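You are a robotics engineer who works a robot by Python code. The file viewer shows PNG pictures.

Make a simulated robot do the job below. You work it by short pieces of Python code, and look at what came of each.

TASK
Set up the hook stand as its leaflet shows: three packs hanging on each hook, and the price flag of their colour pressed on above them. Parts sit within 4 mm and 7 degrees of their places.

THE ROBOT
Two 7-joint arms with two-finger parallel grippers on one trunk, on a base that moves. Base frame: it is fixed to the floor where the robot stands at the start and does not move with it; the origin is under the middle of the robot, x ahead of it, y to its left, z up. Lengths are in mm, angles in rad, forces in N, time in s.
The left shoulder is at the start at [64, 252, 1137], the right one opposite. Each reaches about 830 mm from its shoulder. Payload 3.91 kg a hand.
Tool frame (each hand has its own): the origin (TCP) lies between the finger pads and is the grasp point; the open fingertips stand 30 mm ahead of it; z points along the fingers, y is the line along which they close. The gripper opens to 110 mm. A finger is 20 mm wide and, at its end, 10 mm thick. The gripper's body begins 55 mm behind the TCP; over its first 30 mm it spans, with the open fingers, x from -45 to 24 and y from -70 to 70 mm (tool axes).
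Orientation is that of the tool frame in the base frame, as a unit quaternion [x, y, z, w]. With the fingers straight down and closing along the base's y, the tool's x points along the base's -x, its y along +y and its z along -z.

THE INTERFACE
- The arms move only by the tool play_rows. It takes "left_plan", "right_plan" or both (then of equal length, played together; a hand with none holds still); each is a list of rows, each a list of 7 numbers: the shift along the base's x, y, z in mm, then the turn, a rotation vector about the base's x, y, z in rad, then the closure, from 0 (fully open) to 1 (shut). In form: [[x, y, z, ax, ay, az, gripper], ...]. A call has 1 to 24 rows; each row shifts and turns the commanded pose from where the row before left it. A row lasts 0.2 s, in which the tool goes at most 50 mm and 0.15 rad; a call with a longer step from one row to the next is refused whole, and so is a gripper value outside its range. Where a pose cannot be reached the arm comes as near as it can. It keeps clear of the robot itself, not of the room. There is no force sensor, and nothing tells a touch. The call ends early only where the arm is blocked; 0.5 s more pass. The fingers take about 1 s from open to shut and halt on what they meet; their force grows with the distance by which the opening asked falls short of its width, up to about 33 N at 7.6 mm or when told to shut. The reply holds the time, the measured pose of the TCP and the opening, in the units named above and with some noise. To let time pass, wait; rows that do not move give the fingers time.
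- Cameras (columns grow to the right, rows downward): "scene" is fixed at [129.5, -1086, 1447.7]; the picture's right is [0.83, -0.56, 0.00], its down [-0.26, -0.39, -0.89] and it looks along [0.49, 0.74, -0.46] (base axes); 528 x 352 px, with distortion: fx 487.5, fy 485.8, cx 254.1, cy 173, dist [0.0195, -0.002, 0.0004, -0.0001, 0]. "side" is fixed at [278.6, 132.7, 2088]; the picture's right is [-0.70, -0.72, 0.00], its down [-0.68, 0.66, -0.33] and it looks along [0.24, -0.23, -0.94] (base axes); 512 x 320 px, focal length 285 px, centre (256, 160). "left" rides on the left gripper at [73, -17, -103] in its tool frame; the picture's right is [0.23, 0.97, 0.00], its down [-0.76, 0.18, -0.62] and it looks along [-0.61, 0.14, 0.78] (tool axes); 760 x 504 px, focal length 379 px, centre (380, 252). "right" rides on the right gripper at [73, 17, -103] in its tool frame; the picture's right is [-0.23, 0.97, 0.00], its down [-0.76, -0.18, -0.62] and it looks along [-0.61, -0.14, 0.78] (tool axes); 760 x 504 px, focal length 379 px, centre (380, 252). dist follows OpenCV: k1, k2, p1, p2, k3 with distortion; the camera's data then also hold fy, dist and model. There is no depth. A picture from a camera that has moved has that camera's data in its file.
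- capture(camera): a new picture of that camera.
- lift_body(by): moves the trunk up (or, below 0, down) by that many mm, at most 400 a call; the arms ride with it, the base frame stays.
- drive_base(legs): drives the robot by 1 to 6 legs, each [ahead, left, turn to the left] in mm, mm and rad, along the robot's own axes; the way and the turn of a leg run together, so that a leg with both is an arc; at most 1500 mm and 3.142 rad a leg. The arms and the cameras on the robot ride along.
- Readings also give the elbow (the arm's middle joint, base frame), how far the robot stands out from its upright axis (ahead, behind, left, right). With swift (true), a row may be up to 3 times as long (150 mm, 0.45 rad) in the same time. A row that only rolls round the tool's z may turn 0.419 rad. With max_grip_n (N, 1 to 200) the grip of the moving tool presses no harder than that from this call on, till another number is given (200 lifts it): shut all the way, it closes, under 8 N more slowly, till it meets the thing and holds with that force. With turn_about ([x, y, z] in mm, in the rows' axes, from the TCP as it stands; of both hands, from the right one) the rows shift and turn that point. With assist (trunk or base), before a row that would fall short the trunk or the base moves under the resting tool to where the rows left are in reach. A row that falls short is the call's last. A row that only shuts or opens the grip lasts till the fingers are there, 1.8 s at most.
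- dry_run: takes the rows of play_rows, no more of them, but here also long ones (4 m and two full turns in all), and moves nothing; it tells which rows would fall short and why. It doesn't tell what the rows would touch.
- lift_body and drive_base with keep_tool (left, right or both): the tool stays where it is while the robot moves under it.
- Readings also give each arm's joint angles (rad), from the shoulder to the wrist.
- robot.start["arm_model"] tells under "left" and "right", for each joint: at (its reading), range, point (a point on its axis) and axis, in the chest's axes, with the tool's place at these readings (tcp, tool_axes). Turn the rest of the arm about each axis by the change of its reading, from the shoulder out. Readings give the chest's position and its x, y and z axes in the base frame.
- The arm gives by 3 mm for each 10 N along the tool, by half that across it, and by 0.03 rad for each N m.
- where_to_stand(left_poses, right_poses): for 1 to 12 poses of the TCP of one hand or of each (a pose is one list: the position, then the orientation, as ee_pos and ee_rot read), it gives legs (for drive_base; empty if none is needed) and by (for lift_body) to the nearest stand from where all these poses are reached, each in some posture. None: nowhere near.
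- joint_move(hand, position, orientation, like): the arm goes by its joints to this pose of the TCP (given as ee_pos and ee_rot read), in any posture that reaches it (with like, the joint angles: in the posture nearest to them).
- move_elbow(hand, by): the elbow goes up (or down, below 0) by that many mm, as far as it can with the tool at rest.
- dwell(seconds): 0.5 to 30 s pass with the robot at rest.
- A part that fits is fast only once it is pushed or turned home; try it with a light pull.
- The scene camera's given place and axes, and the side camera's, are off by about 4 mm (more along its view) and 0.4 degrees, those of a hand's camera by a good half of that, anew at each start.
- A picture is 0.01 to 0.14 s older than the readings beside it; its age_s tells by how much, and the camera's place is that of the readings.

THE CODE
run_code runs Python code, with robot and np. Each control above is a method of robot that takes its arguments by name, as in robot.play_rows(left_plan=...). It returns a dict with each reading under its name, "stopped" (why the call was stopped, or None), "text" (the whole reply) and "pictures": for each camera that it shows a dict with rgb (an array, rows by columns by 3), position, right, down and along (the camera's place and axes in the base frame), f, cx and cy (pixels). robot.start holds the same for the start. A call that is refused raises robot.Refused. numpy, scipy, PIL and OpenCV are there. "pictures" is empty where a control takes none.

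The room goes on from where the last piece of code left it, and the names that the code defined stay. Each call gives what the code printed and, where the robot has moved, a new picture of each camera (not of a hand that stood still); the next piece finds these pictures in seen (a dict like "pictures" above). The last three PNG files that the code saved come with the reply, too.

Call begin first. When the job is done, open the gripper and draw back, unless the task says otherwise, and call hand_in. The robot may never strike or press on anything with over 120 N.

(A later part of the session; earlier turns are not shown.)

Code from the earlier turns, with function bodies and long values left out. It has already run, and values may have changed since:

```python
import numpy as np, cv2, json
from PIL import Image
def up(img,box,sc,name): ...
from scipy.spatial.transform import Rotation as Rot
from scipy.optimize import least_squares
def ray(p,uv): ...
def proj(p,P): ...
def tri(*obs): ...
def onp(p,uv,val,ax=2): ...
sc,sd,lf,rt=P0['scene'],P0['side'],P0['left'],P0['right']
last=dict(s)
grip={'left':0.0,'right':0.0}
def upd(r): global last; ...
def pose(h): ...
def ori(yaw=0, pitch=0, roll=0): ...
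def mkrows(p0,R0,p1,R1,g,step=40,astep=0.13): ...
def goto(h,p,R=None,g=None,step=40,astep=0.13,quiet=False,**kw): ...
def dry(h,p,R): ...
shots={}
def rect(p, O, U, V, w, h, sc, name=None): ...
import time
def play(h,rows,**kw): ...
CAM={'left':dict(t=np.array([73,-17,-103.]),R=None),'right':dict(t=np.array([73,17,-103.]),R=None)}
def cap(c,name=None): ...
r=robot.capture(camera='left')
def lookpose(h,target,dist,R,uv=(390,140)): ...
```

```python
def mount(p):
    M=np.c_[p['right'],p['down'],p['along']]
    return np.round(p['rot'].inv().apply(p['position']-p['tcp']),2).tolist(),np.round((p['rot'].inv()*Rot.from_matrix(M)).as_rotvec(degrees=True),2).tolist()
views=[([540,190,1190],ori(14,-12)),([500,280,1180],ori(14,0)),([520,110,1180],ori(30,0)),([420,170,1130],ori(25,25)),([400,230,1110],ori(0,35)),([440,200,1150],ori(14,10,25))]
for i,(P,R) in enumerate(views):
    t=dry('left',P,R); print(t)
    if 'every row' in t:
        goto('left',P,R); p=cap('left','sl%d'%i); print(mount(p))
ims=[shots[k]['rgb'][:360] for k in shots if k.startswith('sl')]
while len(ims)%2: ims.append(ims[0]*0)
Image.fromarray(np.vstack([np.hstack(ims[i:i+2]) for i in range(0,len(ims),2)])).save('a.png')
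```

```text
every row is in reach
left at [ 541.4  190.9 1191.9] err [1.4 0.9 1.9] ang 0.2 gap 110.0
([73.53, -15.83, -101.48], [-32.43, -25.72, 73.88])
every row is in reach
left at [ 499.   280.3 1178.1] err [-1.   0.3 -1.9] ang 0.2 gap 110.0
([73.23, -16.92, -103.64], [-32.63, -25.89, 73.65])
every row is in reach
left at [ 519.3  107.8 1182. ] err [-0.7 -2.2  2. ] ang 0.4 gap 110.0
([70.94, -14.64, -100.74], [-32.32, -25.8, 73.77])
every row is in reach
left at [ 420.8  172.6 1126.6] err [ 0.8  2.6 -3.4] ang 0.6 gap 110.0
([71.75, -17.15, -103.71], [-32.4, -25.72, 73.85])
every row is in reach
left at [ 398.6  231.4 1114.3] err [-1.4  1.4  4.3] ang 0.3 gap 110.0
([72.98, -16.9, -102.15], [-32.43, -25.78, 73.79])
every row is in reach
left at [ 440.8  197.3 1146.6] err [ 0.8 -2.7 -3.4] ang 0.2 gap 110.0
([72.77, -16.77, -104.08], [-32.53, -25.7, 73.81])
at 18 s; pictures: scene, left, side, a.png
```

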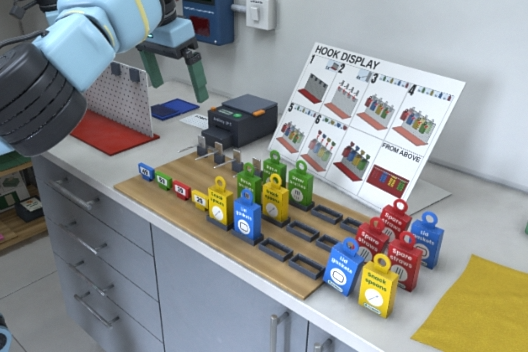

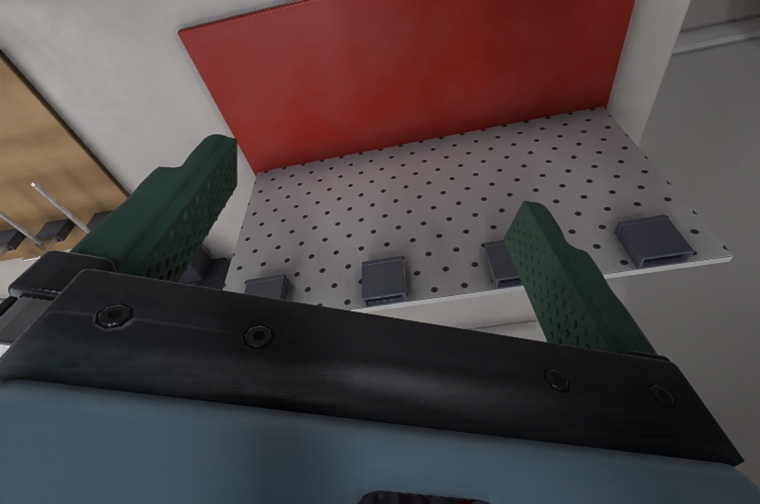

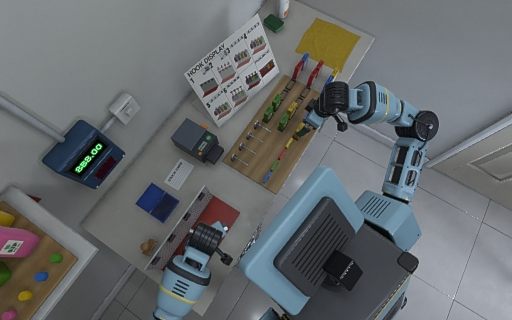

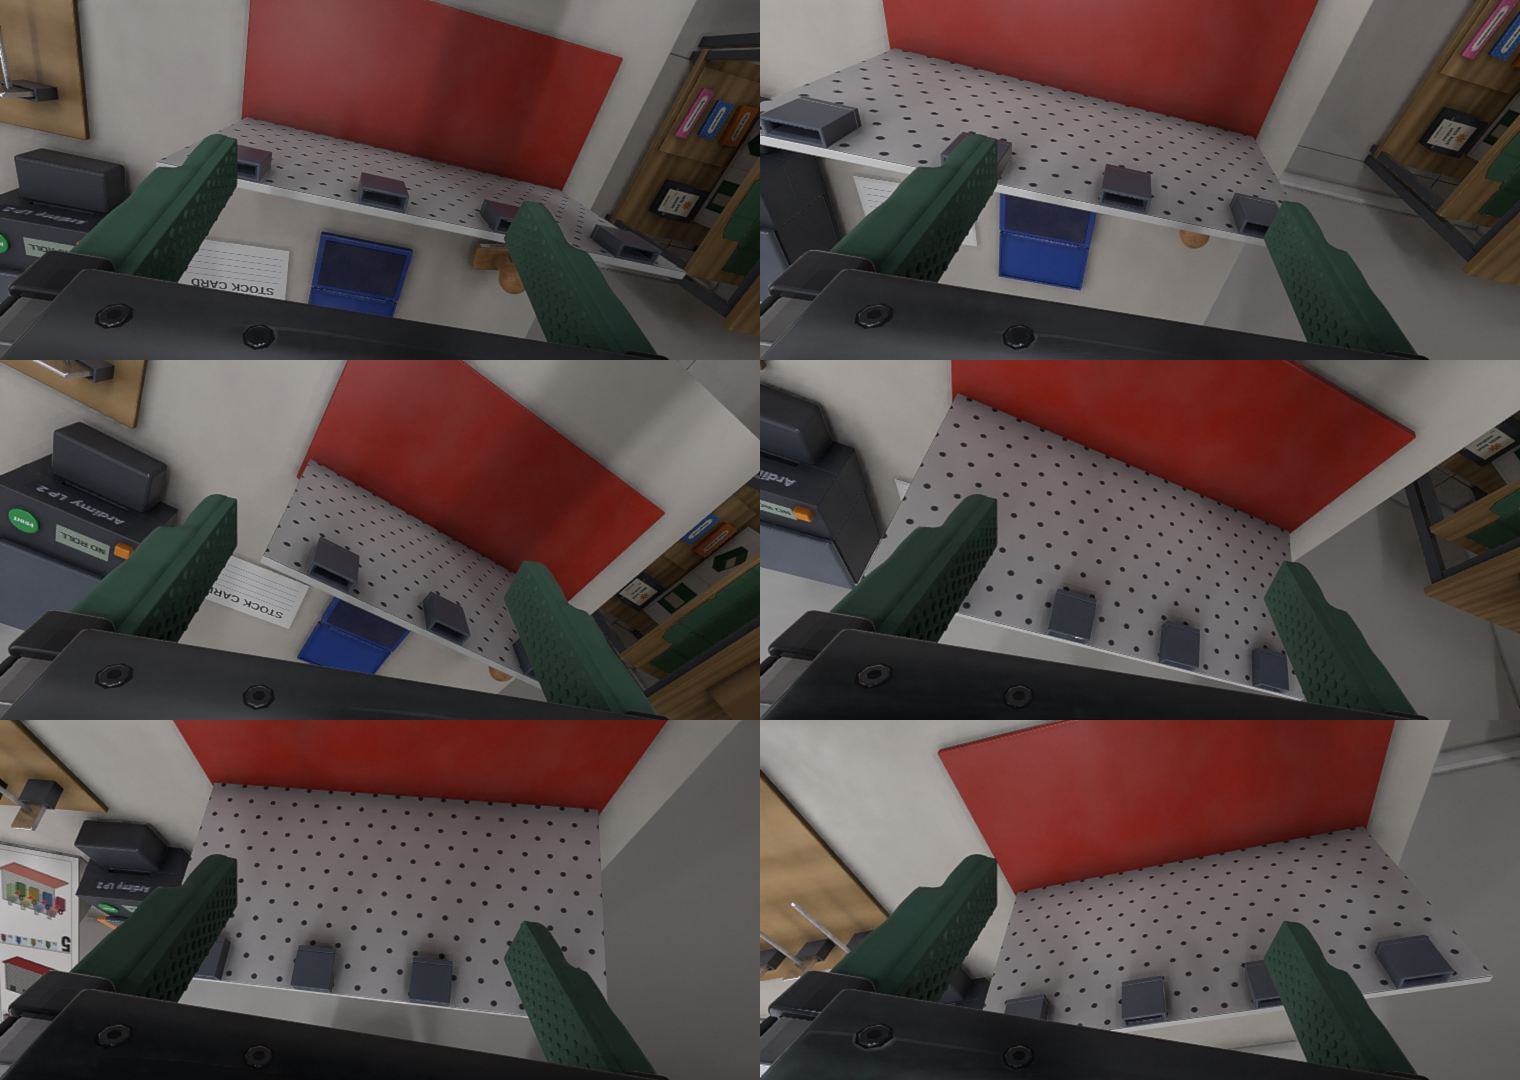

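```python
S=shots
TRc=tri((S['s1'],(154,131)),(S['sl0'],(156,163)),(S['sl2'],(262,558-360)),(lf,(402,304)))
TLc=tri((S['s1'],(586,224)),(S['sl5'],(1492-760,976-720)),(S['sl0'],(687,272)))
BRc=tri((S['sl0'],(243,118)),(S['sl1'],(892-760,49)),(S['sl3'],(957-760,394-360)),(S['sl4'],(213,783-720)),(S['sl5'],(1017-760,892-720)))
BLc=tri((S['sl0'],(562,189)),(S['sl1'],(1256-760,137)),(S['sl3'],(1290-760,532-360)),(S['sl4'],(598,809-720)),(S['sl5'],(1366-760,827-720)))
for c in(TRc,TLc,BRc,BLc):print(c)
def holes(p):
    g=cv2.cvtColor(p['rgb'],cv2.COLOR_RGB2GRAY).astype(np.float32)
    bg=cv2.medianBlur(g.astype(np.uint8),15).astype(np.float32)
    d=(bg-g)/np.maximum(bg,1)
    m=(d>0.25).astype(np.uint8)
    n,lab,st,ce=cv2.connectedComponentsWithStats(m)
    out=[]
    rgb=cv2.medianBlur(p['rgb'],15).astype(int)
    for i in range(1,n):
        x,y,w,h,a=st[i]
        if a<5 or a>70 or w>14 or h>12 or x<3 or y<3 or x+w>756: continue
        cx,cy=ce[i]; c=rgb[int(cy),int(cx)]
        if c.max()-c.min()>35 or c.mean()<85: continue
        ring=g[y-3:y+h+3,x-3:x+w+3]; e=np.r_[ring[0],ring[-1],ring[:,0],ring[:,-1]]
        if e.std()>7: continue
        W=np.clip(d[y-1:y+h+1,x-1:x+w+1]-0.08,0,None); yy,xx=np.mgrid[y-1:y+h+1,x-1:x+w+1]
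        out.append(((W*xx).sum()/W.sum(),(W*yy).sum()/W.sum()))
    return np.array(out)
O=BRc[0].copy(); lv=BLc[0]-BRc[0]; lv[2]=0; lv/=np.linalg.norm(lv); fv=np.array([lv[1],-lv[0],0]); zv=np.array([0,0,1.])
print(np.degrees(np.arctan2(fv[1],fv[0])))
def onplane(p,uv,O,n):
    o,d=ray(p,uv); return o+d*((O-o)@n)/(d@n)
import matplotlib; matplotlib.use('Agg'); import matplotlib.pyplot as plt
plt.figure(figsize=(14,9))
for k in ['s1']+['sl%d'%i for i in range(6)]:
    H=holes(S[k]); Q=np.array([onplane(S[k],h,O,fv)-O for h in H]); plt.plot(Q@lv,Q[:,2],'.',label=k)
plt.xlim(340,-10);plt.ylim(-10,200);plt.legend();plt.savefig('a.png');plt.close()
```

```text
(array([ 591.2,   85.8, 1093.8]), [array([-0.8, -1.3]), array([-0.2,  0.9]), array([ 0.4, -0.8]), array([0.6, 1. ])])
(array([ 511.7,  413.9, 1095.2]), [array([-0.1,  0.5]), array([ 0.8, -0.5]), array([-0.8, -0.3])])
(array([592.9,  83.8, 907.8]), [array([0.3, 0.6]), array([ 1.7, -0.8]), array([-0.3,  0.3]), array([ 0.3, -0.1]), array([-1.4,  0.7])])
(array([511.5, 417. , 910.5]), [array([-2.1,  0.9]), array([-0.6, -0.9]), array([0.9, 1.3]), array([2.7, 1.7]), array([-1.7, -2. ])])
13.72514592368537
Traceback (most recent call last):
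  File "code9", line 30, in <module>
    import matplotlib; matplotlib.use('Agg'); import matplotlib.pyplot as plt
    ^^^^^^^^^^^^^^^^^
ModuleNotFoundError: No module named 'matplotlib'
at 18 s; pictures: none, as the robot has not moved
```

```python
cols=[(255,0,0),(0,160,0),(0,0,255),(200,150,0),(200,0,200),(0,170,170),(0,0,0),(120,120,120)]
def plotholes(keys,O,lv,fv):
    im=np.full((840,1440,3),255,np.uint8)
    for j,k in enumerate(keys):
        H=holes(S[k])
        for h in H:
            q=onplane(S[k],h,O,fv)-O
            cv2.circle(im,(int((345-q@lv)*4),int((200-q[2])*4)),2,cols[j%8],-1)
    Image.fromarray(im).save('a.png')
keysL=['s1']+['sl%d'%i for i in range(6)]
plotholes(keysL,O,lv,fv)
```

```text
at 18 s; pictures: a.png
```

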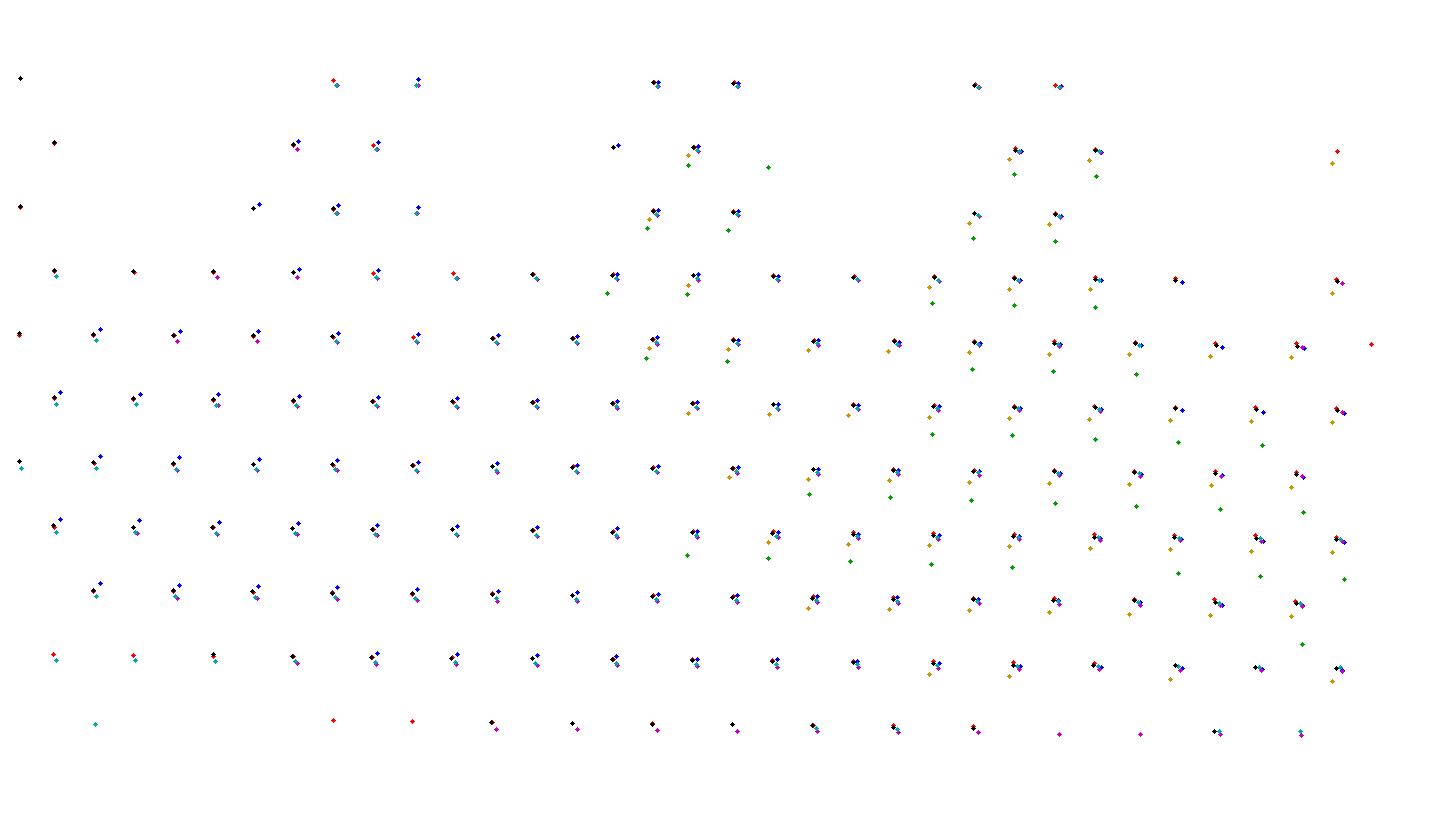

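```python
np.set_printoptions(precision=2,suppress=True,linewidth=160)
CORR={'left':np.zeros(6),'right':np.zeros(6)}
def corr(p,c=None):
    if 'hand' not in p: return p
    if c is None: c=CORR[p['hand']]
    q=dict(p)
    M=np.c_[p['right'],p['down'],p['along']]
    M=Rot.from_matrix(M).as_matrix()
    q['position']=p['position']+M@c[:3]
    M2=M@Rot.from_rotvec(np.radians(c[3:6])).as_matrix()
    q['right'],q['down'],q['along']=M2.T
    del q['hand']
    return q
def gridpt(B,ij):
    # B: x,y,z of hole (0,0), yaw deg, pitch l, pitch z
    a=np.radians(B[3]); l=np.array([-np.sin(a),np.cos(a),0])
    ij=np.atleast_2d(ij)
    return B[:3]+np.outer(B[4]*(ij[:,0]+0.5*(ij[:,1]%2)),l)+np.outer(B[5]*ij[:,1],[0,0,1])
GI=np.array([(i,j) for i in range(0,18) for j in range(0,11)])
def match(p,B,tol=5):
    a=np.radians(B[3]); f=np.array([np.cos(a),np.sin(a),0])
    H=holes(p); G=gridpt(B,GI); q=corr(p); out=[]
    for h in H:
        X=onplane(q,h,B[:3],f); d=np.linalg.norm(G-X,axis=1); k=d.argmin()
        if d[k]<tol: out.append((*GI[k],*h))
    return np.array(out)
B=np.r_[O+1.3*lv+[0,0,17.5],13.73,20,16]
def calib(keys,h,B,fixB=False,tol=5):
    Ms={k:match(S[k],B,tol) for k in keys}; Ms={k:m for k,m in Ms.items() if len(m)>5}
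    def res(x):
        Bb=B if fixB else x[6:]
        r=[(proj(corr(S[k],x[:6]),gridpt(Bb,m[:,:2]))-m[:,2:]).ravel() for k,m in Ms.items()]
        return np.r_[np.concatenate(r),x[:3]/3*0.3,x[3:6]/0.3*0.3]
    o=least_squares(res,np.r_[CORR[h],B],loss='soft_l1',f_scale=0.4)
    x=o.x
    for k,m in Ms.items():
        r=proj(corr(S[k],x[:6]),gridpt(B if fixB else x[6:],m[:,:2]))-m[:,2:]
        print(k,len(m),r.mean(0),r.std(0))
    return x[:6],(B if fixB else x[6:])
for it in range(2):
    CORR['left'],B=calib(keysL,'left',B); print(CORR['left'],B)
```

```text
s1 141 [-0.66  0.04] [0.74 0.23]
sl0 9 [-1.59  1.49] [0.24 0.23]
sl1 119 [ 0.09 -0.22] [0.12 0.18]
sl2 57 [-1.36  0.28] [0.43 0.3 ]
sl3 126 [0.2  0.72] [0.13 0.19]
sl4 123 [ 0.36 -0.02] [0.26 0.16]
sl5 137 [-0.34 -0.33] [0.39 0.11]
[ 1.6  -0.07  2.1  -0.07 -0.27  0.07] [591.58  84.98 926.3   13.11  19.99  15.99]
s1 141 [-0.67  0.03] [0.76 0.24]
sl0 8 [-2.07  1.56] [0.16 0.23]
sl1 119 [ 0.09 -0.22] [0.12 0.19]
sl2 57 [-1.35  0.28] [0.42 0.3 ]
sl3 126 [0.2  0.72] [0.14 0.18]
sl4 123 [ 0.36 -0.02] [0.25 0.15]
sl5 137 [-0.35 -0.32] [0.38 0.1 ]
[ 1.58 -0.05  2.12 -0.06 -0.27  0.07] [591.56  84.99 926.3   13.1   19.99  15.99]
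at 18 s; pictures: none, as the robot has not moved
```

```python
B[4]=20;B[5]=16
def pnp(p,B,tol=5,verbose=True,w=0.3):
    # refine camera pose against the pegboard; returns corrected picture
    q=corr(p); m=match(p,B,tol)
    if len(m)<8: 
        if verbose: print('few holes',len(m))
        return None
    q0=dict(q); q0['hand']='x'
    def res(x): return np.r_[(proj(corr(q0,x),gridpt(B,m[:,:2]))-m[:,2:]).ravel(),x[:3]/1.5*w,x[3:]/0.2*w]
    o=least_squares(res,np.zeros(6),loss='soft_l1',f_scale=0.4)
    q2=corr(q0,o.x)
    if verbose: print('n',len(m),'dpos',q2['position']-q['position'],'drot',o.x[3:],'rms %.2f'%np.sqrt(np.mean(o.fun[:-6]**2)))
    return q2
PS={k:pnp(S[k],B) for k in keysL}
a=np.radians(B[3]); fv=np.array([np.cos(a),np.sin(a),0]); lv=np.array([-np.sin(a),np.cos(a),0])
def W(f,l,z): return np.r_[B[:2],0]+f*fv+l*lv+z*zv
def toS(X): 
    X=np.array(X)-np.r_[B[:2],0]; return np.stack([X@fv,X@lv,X@zv],-1)
def crop(p,c,r,sc,name=None,grid=False):
    x0,y0=int(c[0]-r[0]),int(c[1]-r[1])
    im=Image.fromarray(p['rgb']).crop((x0,y0,x0+2*r[0],y0+2*r[1])).resize((2*r[0]*sc,2*r[1]*sc),Image.BICUBIC)
    im=np.array(im)
    if name: Image.fromarray(im).save(name)
    return im
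def bright(im,g=0.6): return (255*(im/255.)**g).astype(np.uint8)
Image.fromarray(bright(np.vstack([np.hstack([crop(S['sl0'],(385,190),(40,30),8),crop(S['sl1'],(50,120),(40,30),8)]),np.hstack([crop(S['sl1'],(367,187),(40,30),8),crop(S['sl2'],(335,200),(40,30),8)])]))).save('a.png')
```

```text
n 141 dpos [ 0.88  2.21 -0.86] drot [ 0.11 -0.35  0.02] rms 0.16
few holes 7
n 119 dpos [0.39 0.45 0.51] drot [ 0.14 -0.01  0.07] rms 0.09
n 57 dpos [ 1.01 -1.58  2.05] drot [0.08 0.12 0.11] rms 0.06
n 126 dpos [0.26 0.62 0.51] drot [ 0.02 -0.   -0.04] rms 0.05
n 123 dpos [-0.35  0.88  0.8 ] drot [ 0.12 -0.06 -0.07] rms 0.12
n 137 dpos [-0.5  -0.24  0.37] drot [ 0.02 -0.01 -0.02] rms 0.24
at 18 s; pictures: a.png
```

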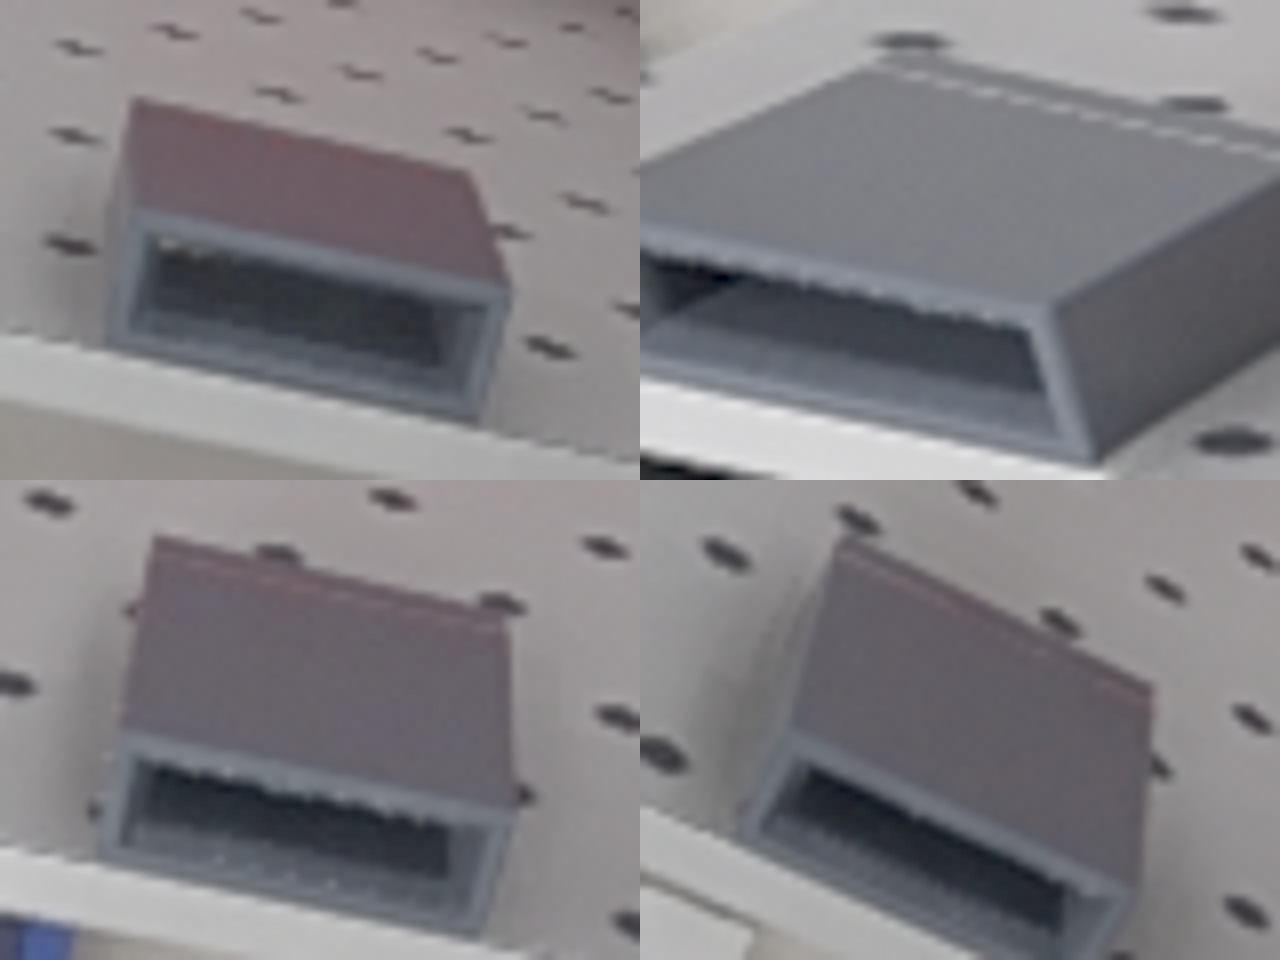

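```python
t0=time.time()
A=[];C=[];Q=[];JJ=[]
for i in range(12):
    r=upd(robot.dwell(seconds=0.5)); A.append(r['left_ee_pos']); Q.append(Rot.from_quat(r['left_ee_rot']).as_rotvec(degrees=True)); JJ.append(r['left_joint angles'])
    p=cap('left'); C.append(p['position']); 
    if i<4: print(mount(p), r['pictures'].keys())
print(np.array(A)); print(np.array(C)); print(np.std(A,0),np.std(C,0),np.std(Q,0),np.std(JJ,0)*1000)
print(time.time()-t0)
```

```text
([72.71, -17.49, -102.99], [-32.72, -25.84, 73.78]) dict_keys([])
([72.6, -17.59, -103.06], [-32.66, -25.76, 73.8]) dict_keys([])
([72.62, -17.49, -103.06], [-32.66, -25.76, 73.8]) dict_keys([])
([72.6, -17.59, -103.06], [-32.66, -25.77, 73.79]) dict_keys([])
[[ 440.2  198.6 1147.7]
 [ 440.2  198.7 1147.7]
 [ 440.2  198.7 1147.7]
 [ 440.2  198.8 1147.7]
 [ 440.2  198.8 1147.7]
 [ 440.2  198.7 1147.7]
 [ 440.2  198.7 1147.7]
 [ 440.2  198.7 1147.7]
 [ 440.2  198.7 1147.7]
 [ 440.2  198.7 1147.7]
 [ 440.2  198.7 1147.7]
 [ 440.2  198.7 1147.7]]
[[ 349.6  191.3 1236.8]
 [ 349.5  191.3 1236.7]
 [ 349.5  191.4 1236.7]
 [ 349.5  191.4 1236.7]
 [ 349.5  191.4 1236.7]
 [ 349.5  191.4 1236.7]
 [ 349.5  191.4 1236.7]
 [ 349.5  191.4 1236.7]
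 [ 349.5  191.4 1236.7]
 [ 349.5  191.4 1236.7]
 [ 349.5  191.4 1236.7]
 [ 349.5  191.4 1236.7]]
[0.   0.05 0.  ] [0.03 0.04 0.03] [0.   0.03 0.  ] [0.   0.   0.   0.28 0.   0.   0.  ]
17.26345181465149
at 24 s; pictures: scene, side
```

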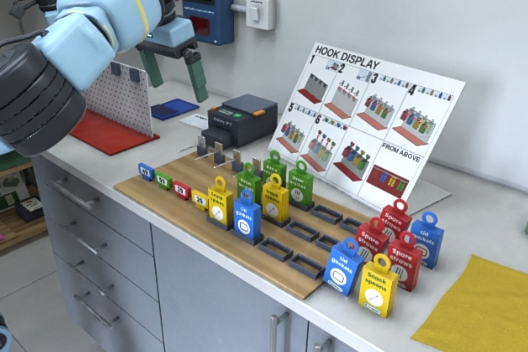

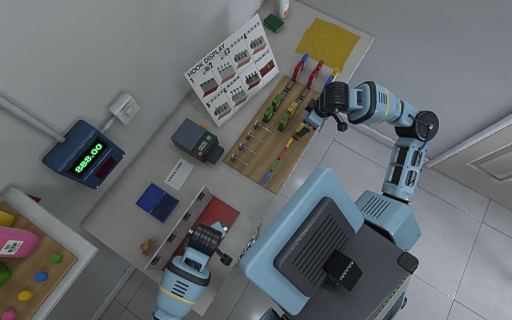

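```python
def wait(t=0.5): return upd(robot.dwell(seconds=t))
def goto(h,p,R=None,g=None,step=40,astep=0.13,quiet=False,fix=0,settle=0.5,**kw):
    p=np.array(p,float)
    p0,R0=pose(h)
    if R is None: R=R0
    if g is not None: grip[h]=g
    r=play(h,mkrows(p0,R0,p,R,grip[h],step,astep),**kw)
    if settle: wait(settle)
    for i in range(fix):
        p1,R1=pose(h)
        if r['stopped'] or np.linalg.norm(p1-p)>8: break
        if np.linalg.norm(p1-p)<0.35 and (R1*R.inv()).magnitude()<0.003: break
        r=play(h,mkrows(p1,R1,p,R,grip[h])); wait(0.5)
    p1,R1=pose(h)
    if not quiet: print(h,'at',p1,'err',p1-p,'ang %.2f'%np.degrees((R1*R.inv()).magnitude()),'gap',last[h+'_finger_gap'])
    return r
cap('left','cl6')
views2=[([400,230,1110],ori(0,35)),([420,170,1130],ori(25,25)),([500,110,1170],ori(30,0)),([490,280,1170],ori(14,0)),([430,200,1140],ori(14,20,-25)),([440,300,1060],ori(-5,45)),([450,150,1050],ori(14,35))]
for i,(P,R) in enumerate(views2):
    if i==5: goto('left',[410,270,1150],ori(0,35),quiet=True); P=[410,280,1080]
    t=dry('left',P,R); print(t)
    if 'every row' in t:
        goto('left',P,R,settle=1.0); p=cap('left','cl%d'%(i if i<6 else 7)); print(mount(p))
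keysL=[k for k in S if k.startswith('cl')]
for it in range(2):
    CORR['left'],B=calib(keysL,'left',B); print(CORR['left'],B)
PS={k:pnp(S[k],B) for k in keysL}
```

```text
every row is in reach
left at [ 400.8  228.7 1109.9] err [ 0.8 -1.3 -0.1] ang 0.20 gap 110.0
([72.68, -17.9, -102.82], [-32.36, -25.71, 73.9])
every row is in reach
left at [ 419.   170.6 1131.9] err [-1.   0.6  1.9] ang 0.29 gap 110.0
([73.67, -17.62, -101.18], [-32.46, -25.82, 73.64])
every row is in reach
left at [ 500.8  109.  1167.7] err [ 0.8 -1.  -2.3] ang 0.37 gap 110.0
([71.97, -16.1, -102.86], [-32.47, -25.67, 73.75])
every row is in reach
left at [ 491.6  281.4 1171.8] err [1.6 1.4 1.8] ang 0.36 gap 110.0
([72.02, -17.15, -102.17], [-32.41, -25.81, 73.7])
every row is in reach
left at [ 429.3  198.2 1138.2] err [-0.7 -1.8 -1.8] ang 0.23 gap 110.0
([73.05, -17.32, -103.27], [-32.49, -25.76, 73.65])
left hand would fall short: row 2 (row 2: joint 4 at its end (1 is at the shoulder); short by 33.0 mm and 0.087 rad; the last pose is in reach with the trunk moved by -100.0 mm; with assist the robot looks for a place from which the rows are in reach)
every row is in reach
left at [ 448.9  149.3 1050.1] err [-1.1 -0.7  0.1] ang 0.27 gap 110.0
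([73.28, -17.2, -103.51], [-32.61, -25.82, 73.67])
cl6 124 [-0.16  0.15] [0.51 0.11]
cl0 131 [1.65 0.11] [0.27 0.13]
cl1 110 [-0.37  0.05] [0.19 0.14]
cl2 67 [-0.18 -0.39] [0.17 0.12]
cl3 121 [-0.42 -0.5 ] [0.31 0.41]
cl4 127 [0.29 0.54] [0.32 0.36]
cl7 92 [ 0.02 -0.36] [0.32 0.29]
[ 0.41 -4.4   4.07 -0.4  -0.52  0.11] [590.95  83.1  925.3   12.91  19.83  15.78]
cl6 124 [-0.16  0.15] [0.51 0.11]
cl0 131 [1.65 0.11] [0.27 0.13]
cl1 110 [-0.37  0.05] [0.19 0.14]
cl2 67 [-0.18 -0.39] [0.17 0.12]
cl3 121 [-0.42 -0.5 ] [0.31 0.41]
cl4 127 [0.29 0.54] [0.32 0.36]
cl7 92 [ 0.02 -0.36] [0.32 0.29]
[ 0.41 -4.4   4.07 -0.4  -0.52  0.11] [590.95  83.1  925.3   12.91  19.83  15.78]
n 124 dpos [ 1.75 -0.67 -0.13] drot [ 0.19  0.13 -0.03] rms 0.21
n 131 dpos [0.01 1.31 0.28] drot [ 0.07  0.03 -0.05] rms 0.17
n 110 dpos [0.38 0.24 0.87] drot [ 0.16 -0.02 -0.02] rms 0.11
n 67 dpos [1.14 0.01 0.28] drot [0.22 0.11 0.08] rms 0.07
n 121 dpos [ 1.64 -0.47  1.04] drot [0.35 0.13 0.18] rms 0.10
n 127 dpos [0.5  2.03 0.93] drot [ 0.3  -0.09  0.01] rms 0.20
n 92 dpos [0.3  0.14 0.71] drot [ 0.21  0.03 -0.09] rms 0.23
at 41 s; pictures: scene, left, side
```

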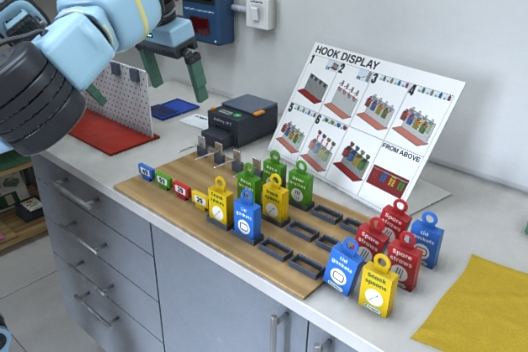

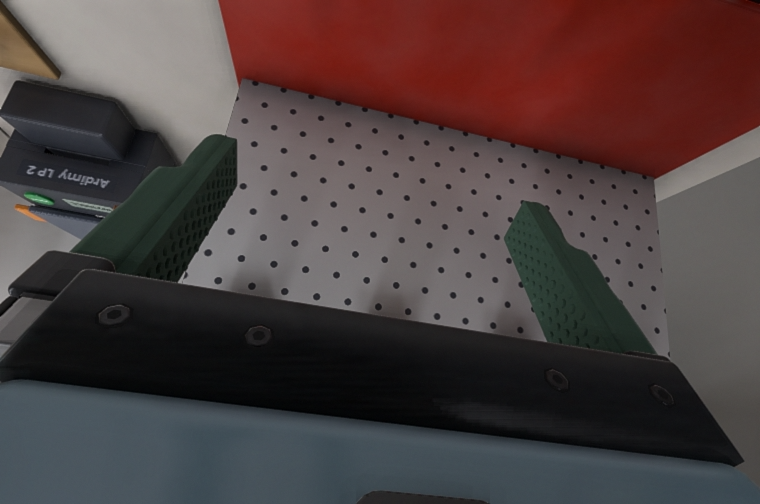

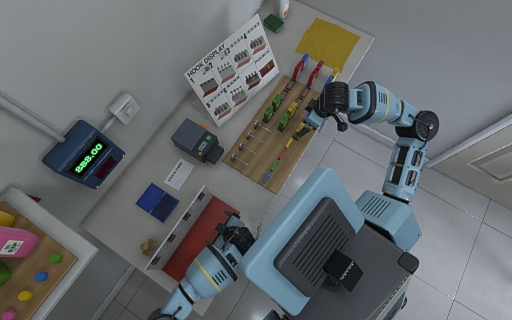

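```python
CMD={h:list(pose(h)) for h in('left','right')}; NC={'left':1,'right':1}
def resync(h): CMD[h]=list(pose(h)); NC[h]=1
def goto(h,p,R=None,g=None,step=40,astep=0.13,quiet=False,settle=0.5,learn=True,**kw):
    p=np.array(p,float)
    p0,R0=CMD[h]
    if R is None: R=R0
    if g is not None: grip[h]=g
    rows=mkrows(p0,R0,p,R,grip[h],step,astep)
    r=play(h,rows,**kw)
    if settle: wait(settle)
    p1,R1=pose(h); e=p1-p; er=(R1*R.inv())
    CMD[h]=[p,R]
    bad=bool(r['stopped']) or not r['text'].startswith('time_s') 
    if bad or (learn and (np.linalg.norm(e)>6 or er.magnitude()>0.03)):
        print('!! resync',h,e,np.degrees(er.magnitude())); resync(h); r['bad']=True
    elif learn and (np.linalg.norm(p-p0)>8):
        NC[h]=min(NC[h]+1,12); k=1/NC[h]
        CMD[h]=[p+k*e,Rot.from_rotvec(k*er.as_rotvec())*R]
    if not quiet: print(h,'at',p1,'err',e,'ang',er.as_rotvec(degrees=True),'gap',last[h+'_finger_gap'])
    return r
views3=[([400,230,1110],ori(0,35)),([420,170,1130],ori(25,25)),([500,110,1170],ori(30,0)),([490,280,1170],ori(14,0)),([430,200,1140],ori(14,20,-25)),([450,150,1050],ori(14,35)),([460,120,1100],ori(-10,30)),([440,200,1150],ori(14,10,25)),([470,200,1130],ori(14,10)),([440,250,1130],ori(14,25))]
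LOG=[]
for i,(P,R) in enumerate(views3):
    t=dry('left',P,R)
    if 'every row' in t:
        goto('left',P,R,learn=False); p=cap('left','dl%d'%i); p['cmd']=(np.array(P,float),R); LOG.append(p)
    else: print(t)
```

```text
left at [ 399.5  231.5 1111.6] err [-0.5  1.5  1.6] ang [ 0.01 -0.02  0.36] gap 110.0
left at [ 420.1  172.2 1131.4] err [0.1 2.2 1.4] ang [-0.12 -0.11  0.16] gap 110.0
left at [ 498.8  110.6 1170.7] err [-1.2  0.6  0.7] ang [ 0.14 -0.08  0.27] gap 110.0
left at [ 489.1  281.2 1170.7] err [-0.9  1.2  0.7] ang [-0.23 -0.03  0.36] gap 110.0
left at [ 429.7  201.7 1140.1] err [-0.3  1.7  0.1] ang [-0.09 -0.18 -0.09] gap 110.0
left at [ 447.8  151.5 1051. ] err [-2.2  1.5  1. ] ang [-0.2   0.01  0.4 ] gap 110.0
left at [ 461.4  122.8 1101.9] err [1.4 2.8 1.9] ang [-0.35 -0.11  0.17] gap 110.0
left at [ 440.2  203.4 1151.2] err [0.2 3.4 1.2] ang [-0.14  0.14  0.28] gap 110.0
left at [ 472.2  203.2 1131.9] err [2.2 3.2 1.9] ang [-0.11  0.16  0.17] gap 110.0
left at [ 440.3  253.1 1131.8] err [0.3 3.1 1.8] ang [-0.14 -0.15 -0.04] gap 110.0
at 58 s; pictures: scene, left, side
```

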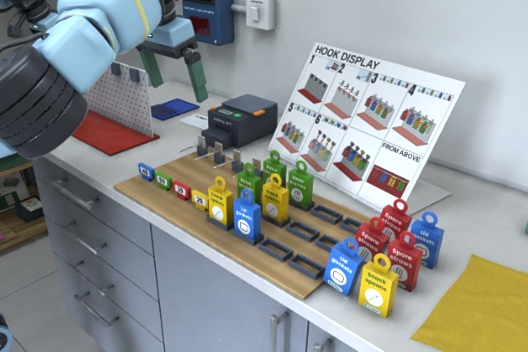

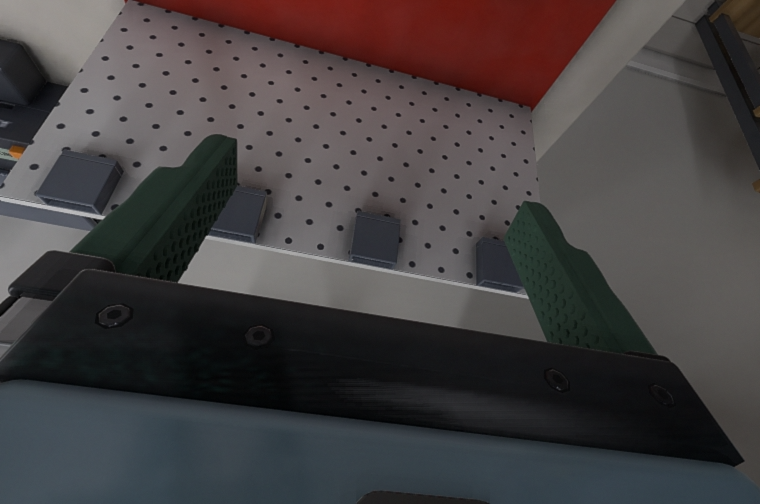

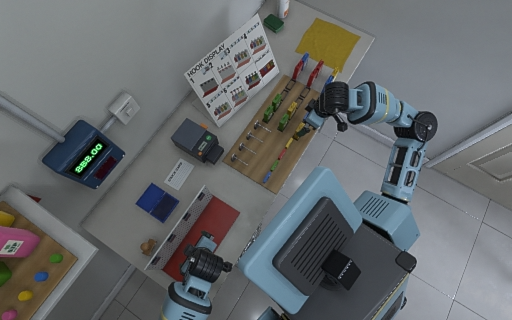

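```python
B[4]=20;B[5]=16
CORR['left']=np.array([1.6,-0.05,2.1,-0.06,-0.27,0.07]); B[:4]=[591.56,84.99,926.3,13.1]
def camT(p): return np.array(p['position'],float),Rot.from_matrix(np.c_[p['right'],p['down'],p['along']])
allk=[k for k in S if k[:2] in('sl','cl','dl','s1')]
FP={}
for k in allk:
    q=pnp(S[k],B,w=0.001,verbose=False)
    if q is not None: FP[k]=q
# nominal mount
for h in('left',):
    ms=[mount(S[k]) for k in allk]
    print(np.mean([m[0] for m in ms],0),np.std([m[0] for m in ms],0),np.mean([m[1] for m in ms],0),np.std([m[1] for m in ms],0))
Rn=Rot.from_rotvec(np.mean([m[1] for m in ms],0),degrees=True); tn=np.array([72.8,-17.1,-103])
def fitmount(keys,src,offs=False):
    def res(x):
        out=[]
        dR=Rot.from_euler('z',x[9],degrees=True)
        for k in keys:
            t,R=src(S[k])
            if offs: t=t+x[10:13]; R=Rot.from_rotvec(x[13:16],degrees=True)*R
            c=t+R.apply(tn+x[:3]); Rc=R*Rn*Rot.from_rotvec(x[3:6],degrees=True)
            c2,R2=camT(FP[k]); c2=dR.apply(c2-B[:3])+B[:3]+x[6:9]; R2=dR*R2
            out.append(np.r_[c-c2,(Rc*R2.inv()).as_rotvec(degrees=True)*7])
        return np.r_[np.concatenate(out),x[:3]/2.5*0.7,x[10:13]*10,x[13:16]*0.1]
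    o=least_squares(res,np.zeros(16)); r=o.fun[:len(keys)*6].reshape(-1,6); r[:,3:]/=7
    print('x',o.x); print('std',r.std(0)); return o.x,r
dk=[k for k in FP if k.startswith('dl')]
srcC=lambda p:p['cmd']
srcE=lambda p:(p['tcp'],p['rot'])
def srcK(p):
    c,Rc=camT(p); R=Rc*Rn.inv(); return c-R.apply(tn),R
print('cmd');x,r=fitmount(dk,srcC,True);print(r)
print('ee');x,r=fitmount(dk,srcE)
print('cam');x,r=fitmount(dk,srcK)
print('ee all');x,r=fitmount(list(FP),srcE)
print('cam all');x,r=fitmount(list(FP),srcK)
```

```text
Traceback (most recent call last):
  File "code16", line 12, in <module>
    ms=[mount(S[k]) for k in allk]
        ~~~~~^^^^^^
  File "code8", line 4, in mount
    return np.round(p['rot'].inv().apply(p['position']-p['tcp']),2).tolist(),np.round((p['rot'].inv()*Rot.from_matrix(M)).as_rotvec(degrees=True),2).tolist()
                    ~^^^^^^^
KeyError: 'rot'
at 58 s; pictures: none, as the robot has not moved
```

```python
allk=[k for k in allk if 'rot' in S[k]]; FP={k:v for k,v in FP.items() if k in allk}
ms=[mount(S[k]) for k in allk]
print(np.mean([m[0] for m in ms],0),np.std([m[0] for m in ms],0),np.mean([m[1] for m in ms],0),np.std([m[1] for m in ms],0))
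Rn=Rot.from_rotvec(np.mean([m[1] for m in ms],0),degrees=True); tn=np.array([72.8,-17.1,-103])
def fitmount(keys,src,offs=False):
    def res(x):
        out=[]
        dR=Rot.from_euler('z',x[9],degrees=True)
        for k in keys:
            t,R=src(S[k])
            if offs: t=t+x[10:13]; R=Rot.from_rotvec(x[13:16],degrees=True)*R
            c=t+R.apply(tn+x[:3]); Rc=R*Rn*Rot.from_rotvec(x[3:6],degrees=True)
            c2,R2=camT(FP[k]); c2=dR.apply(c2-B[:3])+B[:3]+x[6:9]; R2=dR*R2
            out.append(np.r_[c-c2,(Rc*R2.inv()).as_rotvec(degrees=True)*7])
        return np.r_[np.concatenate(out),x[:3]/2.5*0.7,x[10:13]*10,x[13:16]*0.1]
    o=least_squares(res,np.zeros(16)); r=o.fun[:len(keys)*6].reshape(-1,6); r[:,3:]/=7
    print('x',o.x); print('std',r.std(0)); return o.x,r
dk=[k for k in FP if k.startswith('dl')]
srcC=lambda p:p['cmd']
srcE=lambda p:(p['tcp'],p['rot'])
def srcK(p):
    c,Rc=camT(p); R=Rc*Rn.inv(); return c-R.apply(tn),R
print('cmd');x,r=fitmount(dk,srcC,True);print(r)
print('ee');x,r=fitmount(dk,srcE)
print('cam');x,r=fitmount(dk,srcK)
print('ee all');x,r=fitmount(list(FP),srcE)
print('cam all');x,r=fitmount(list(FP),srcK)
```

```text
[  72.9   -16.88 -102.44] [0.86 0.76 1.04] [-32.48 -25.78  73.76] [0.09 0.07 0.08]
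cmd
x [ 0.86  1.74  0.21 -0.21 -0.37 -0.3  -1.15 -2.72 -0.15  0.23 -0.    0.    0.    0.06  0.32  0.27]
std [0.72 0.99 0.66 0.12 0.11 0.15]
[[ 0.65  1.1  -0.08 -0.21  0.03 -0.13]
 [-0.4   0.32  0.73 -0.03  0.06  0.02]
 [ 0.11  1.86  0.99 -0.21  0.05  0.04]
 [ 0.63  0.2  -0.17  0.12 -0.03 -0.13]
 [ 0.31 -0.74  0.79  0.09  0.08  0.29]
 [ 0.97  0.89 -0.74  0.06 -0.22 -0.29]
 [-0.68 -1.15 -0.62  0.17  0.1   0.12]
 [ 0.47 -0.71  0.5  -0.01  0.   -0.07]
 [-1.44 -0.57 -0.86  0.01 -0.17  0.04]
 [-0.62 -1.2  -0.55  0.04  0.13  0.1 ]]
ee
x [ 0.53 -0.5   0.33  0.03 -0.19 -0.03 -1.04 -2.66  0.6   0.15  0.    0.    0.    0.    0.    0.  ]
std [0.49 0.4  0.48 0.06 0.07 0.07]
cam
x [-0.02  0.05  2.16  0.05 -0.17 -0.04 -0.16 -1.68 -1.98  0.15  0.    0.    0.    0.    0.    0.  ]
std [0.44 0.44 0.81 0.04 0.04 0.05]
ee all
x [-0.48 -0.5   0.68  0.04 -0.17 -0.03 -0.12 -2.41  0.33  0.14  0.    0.    0.    0.    0.    0.  ]
std [0.45 0.54 0.64 0.05 0.07 0.06]
cam all
x [-0.26 -0.31  1.95  0.04 -0.11 -0.07  0.16 -1.64 -1.53  0.23  0.    0.    0.    0.    0.    0.  ]
std [0.45 0.63 0.66 0.05 0.05 0.05]
at 58 s; pictures: none, as the robot has not moved
```

```python
NOM={'left':(np.array([72.8,-17.1,-103]),Rn),'right':(np.array([72.8,17.1,-103]),CAM['right']['R'])}
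# mirror the left nominal mount for the right hand
Ml=Rn.as_matrix(); Mr=np.diag([1,-1,1])@Ml@np.diag([-1,1,1]); NOM['right']=(np.array([72.8,17.1,-103]),Rot.from_matrix(Mr)); print(NOM['right'][1].as_rotvec(degrees=True),CAM['right']['R'].as_rotvec(degrees=True))
def avgpose(p):
    t0,R0=NOM[p['hand']]
    c,Rc=camT(p); R=Rc*R0.inv(); t=c-R.apply(t0)
    return 0.55*p['tcp']+0.45*t, Rot.concatenate([R,p['rot']]).mean()
x,r=fitmount(list(FP),avgpose)
MNT={'left':(tn+x[:3],Rn*Rot.from_rotvec(x[3:6],degrees=True)),'right':NOM['right']}
B[:3]+=x[6:9]; B[3]+=x[9]; print(B)
def setcam(p,c,Rc):
    q={k:v for k,v in p.items() if k!='hand'}; q['position']=c; q['right'],q['down'],q['along']=Rc.as_matrix().T; return q
def corr0(p):
    if 'hand' not in p: return p
    t,R=avgpose(p); mt,mR=MNT[p['hand']]
    q=setcam(p,t+R.apply(mt),R*mR); q['T']=(t,R); q['h']=p['hand']; return q
def perturb(q,x):
    c,Rc=camT(q); return setcam(q,c+Rc.apply(x[:3]),Rc*Rot.from_rotvec(x[3:6],degrees=True))
def match(p,B,tol=5):
    a=np.radians(B[3]); f=np.array([np.cos(a),np.sin(a),0])
    H=holes(p); G=gridpt(B,GI); q=corr0(p); out=[]
    for h in H:
        X=onplane(q,h,B[:3],f); d=np.linalg.norm(G-X,axis=1); k=d.argmin()
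        if d[k]<tol: out.append((*GI[k],*h))
    return np.array(out)
def pnp(p,tol=5,verbose=True,w=0.15):
    q=corr0(p); m=match(p,B,tol)
    if len(m)<6:
        if verbose: print('few holes',len(m))
        return q
    def res(x): return np.r_[(proj(perturb(q,x),gridpt(B,m[:,:2]))-m[:,2:]).ravel(),x[:3]/0.7*w,x[3:]/0.08*w]
    o=least_squares(res,np.zeros(6),loss='soft_l1',f_scale=0.3)
    q2=perturb(q,o.x)
    if 'h' in q:
        mt,mR=MNT[q['h']]; c,Rc=camT(q2); R=Rc*mR.inv(); q2['T']=(c-R.apply(mt),R)
    if verbose: print('pnp n',len(m),'dpos',q2['position']-q['position'],'drot',o.x[3:],'rms %.2f'%np.sqrt(np.mean(o.fun[:-6]**2)))
    return q2
a=np.radians(B[3]); fv=np.array([np.cos(a),np.sin(a),0]); lv=np.array([-np.sin(a),np.cos(a),0]); YAW=B[3]
PS={k:pnp(S[k],tol=7) for k in ['sl0','sl1','sl2','cl2','cl3','dl2','dl3','dl9','dl8','dl1']}
def draw(p,lines,c,r,sc,col=(255,255,0),g=0.6):
    im=bright(crop(p,c,r,sc),g).copy(); x0,y0=int(c[0]-r[0]),int(c[1]-r[1])
    for L in lines:
        q=(np.atleast_2d(proj(p,L))-[x0,y0]+0.5)*sc
        if len(q)==1: cv2.circle(im,tuple(np.int32(q[0])),2,col,-1)
        else: cv2.polylines(im,[np.int32(q*16)],False,col,1,cv2.LINE_AA,4)
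    return im
def ortho(p,f0,f1,l0,l1,z,sc):  # top view: up = +f, left = +l
    return bright(rect(p,W(f1,l1,z),-lv,-fv,l1-l0,f1-f0,sc))
def front(p,l0,l1,z0,z1,f,sc):
    return bright(rect(p,W(f,l1,z1),-lv,-zv,l1-l0,z1-z0,sc))
Image.fromarray(np.vstack([ortho(PS[k],-25,15,-10,350,1093,4) for k in['sl0','cl2','cl3','dl2','dl3','dl8']])).save('a.png')
Image.fromarray(np.vstack([front(PS[k],-10,350,1050,1105,-11,4) for k in['dl9','dl8','dl1','cl3']])).save('b.png')
```

```text
[-27.39 -34.51  98.77] [-27.37 -34.47  98.77]
x [-0.39 -0.41  1.24  0.04 -0.14 -0.05  0.01 -2.05 -0.5   0.18  0.    0.    0.    0.    0.    0.  ]
std [0.37 0.43 0.34 0.04 0.05 0.04]
[591.57  82.94 925.8   13.28  20.    16.  ]
pnp n 39 dpos [ 0.65 -0.36 -0.23] drot [0.05 0.01 0.04] rms 0.14
pnp n 119 dpos [-0.37  0.26 -0.05] drot [-0.05 -0.01  0.01] rms 0.09
pnp n 57 dpos [ 0.62 -0.18 -0.12] drot [0.03 0.06 0.07] rms 0.06
pnp n 67 dpos [-0.1  -0.21  0.01] drot [-0.   -0.01 -0.01] rms 0.05
pnp n 121 dpos [-0.59 -0.12  0.07] drot [0.04 0.03 0.04] rms 0.07
pnp n 70 dpos [ 0.4  -0.33 -0.66] drot [-0.01 -0.04  0.03] rms 0.05
pnp n 121 dpos [0.07 0.11 0.57] drot [-0.01 -0.01 -0.05] rms 0.07
pnp n 128 dpos [ 0.15 -0.36  0.19] drot [-0.02  0.04 -0.01] rms 0.18
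pnp n 103 dpos [-0.86 -0.32  0.44] drot [-0.02 -0.03 -0.  ] rms 0.20
pnp n 118 dpos [-0.22 -0.21 -0.33] drot [-0.06 -0.04  0.06] rms 0.04
at 58 s; pictures: a.png, b.png
```

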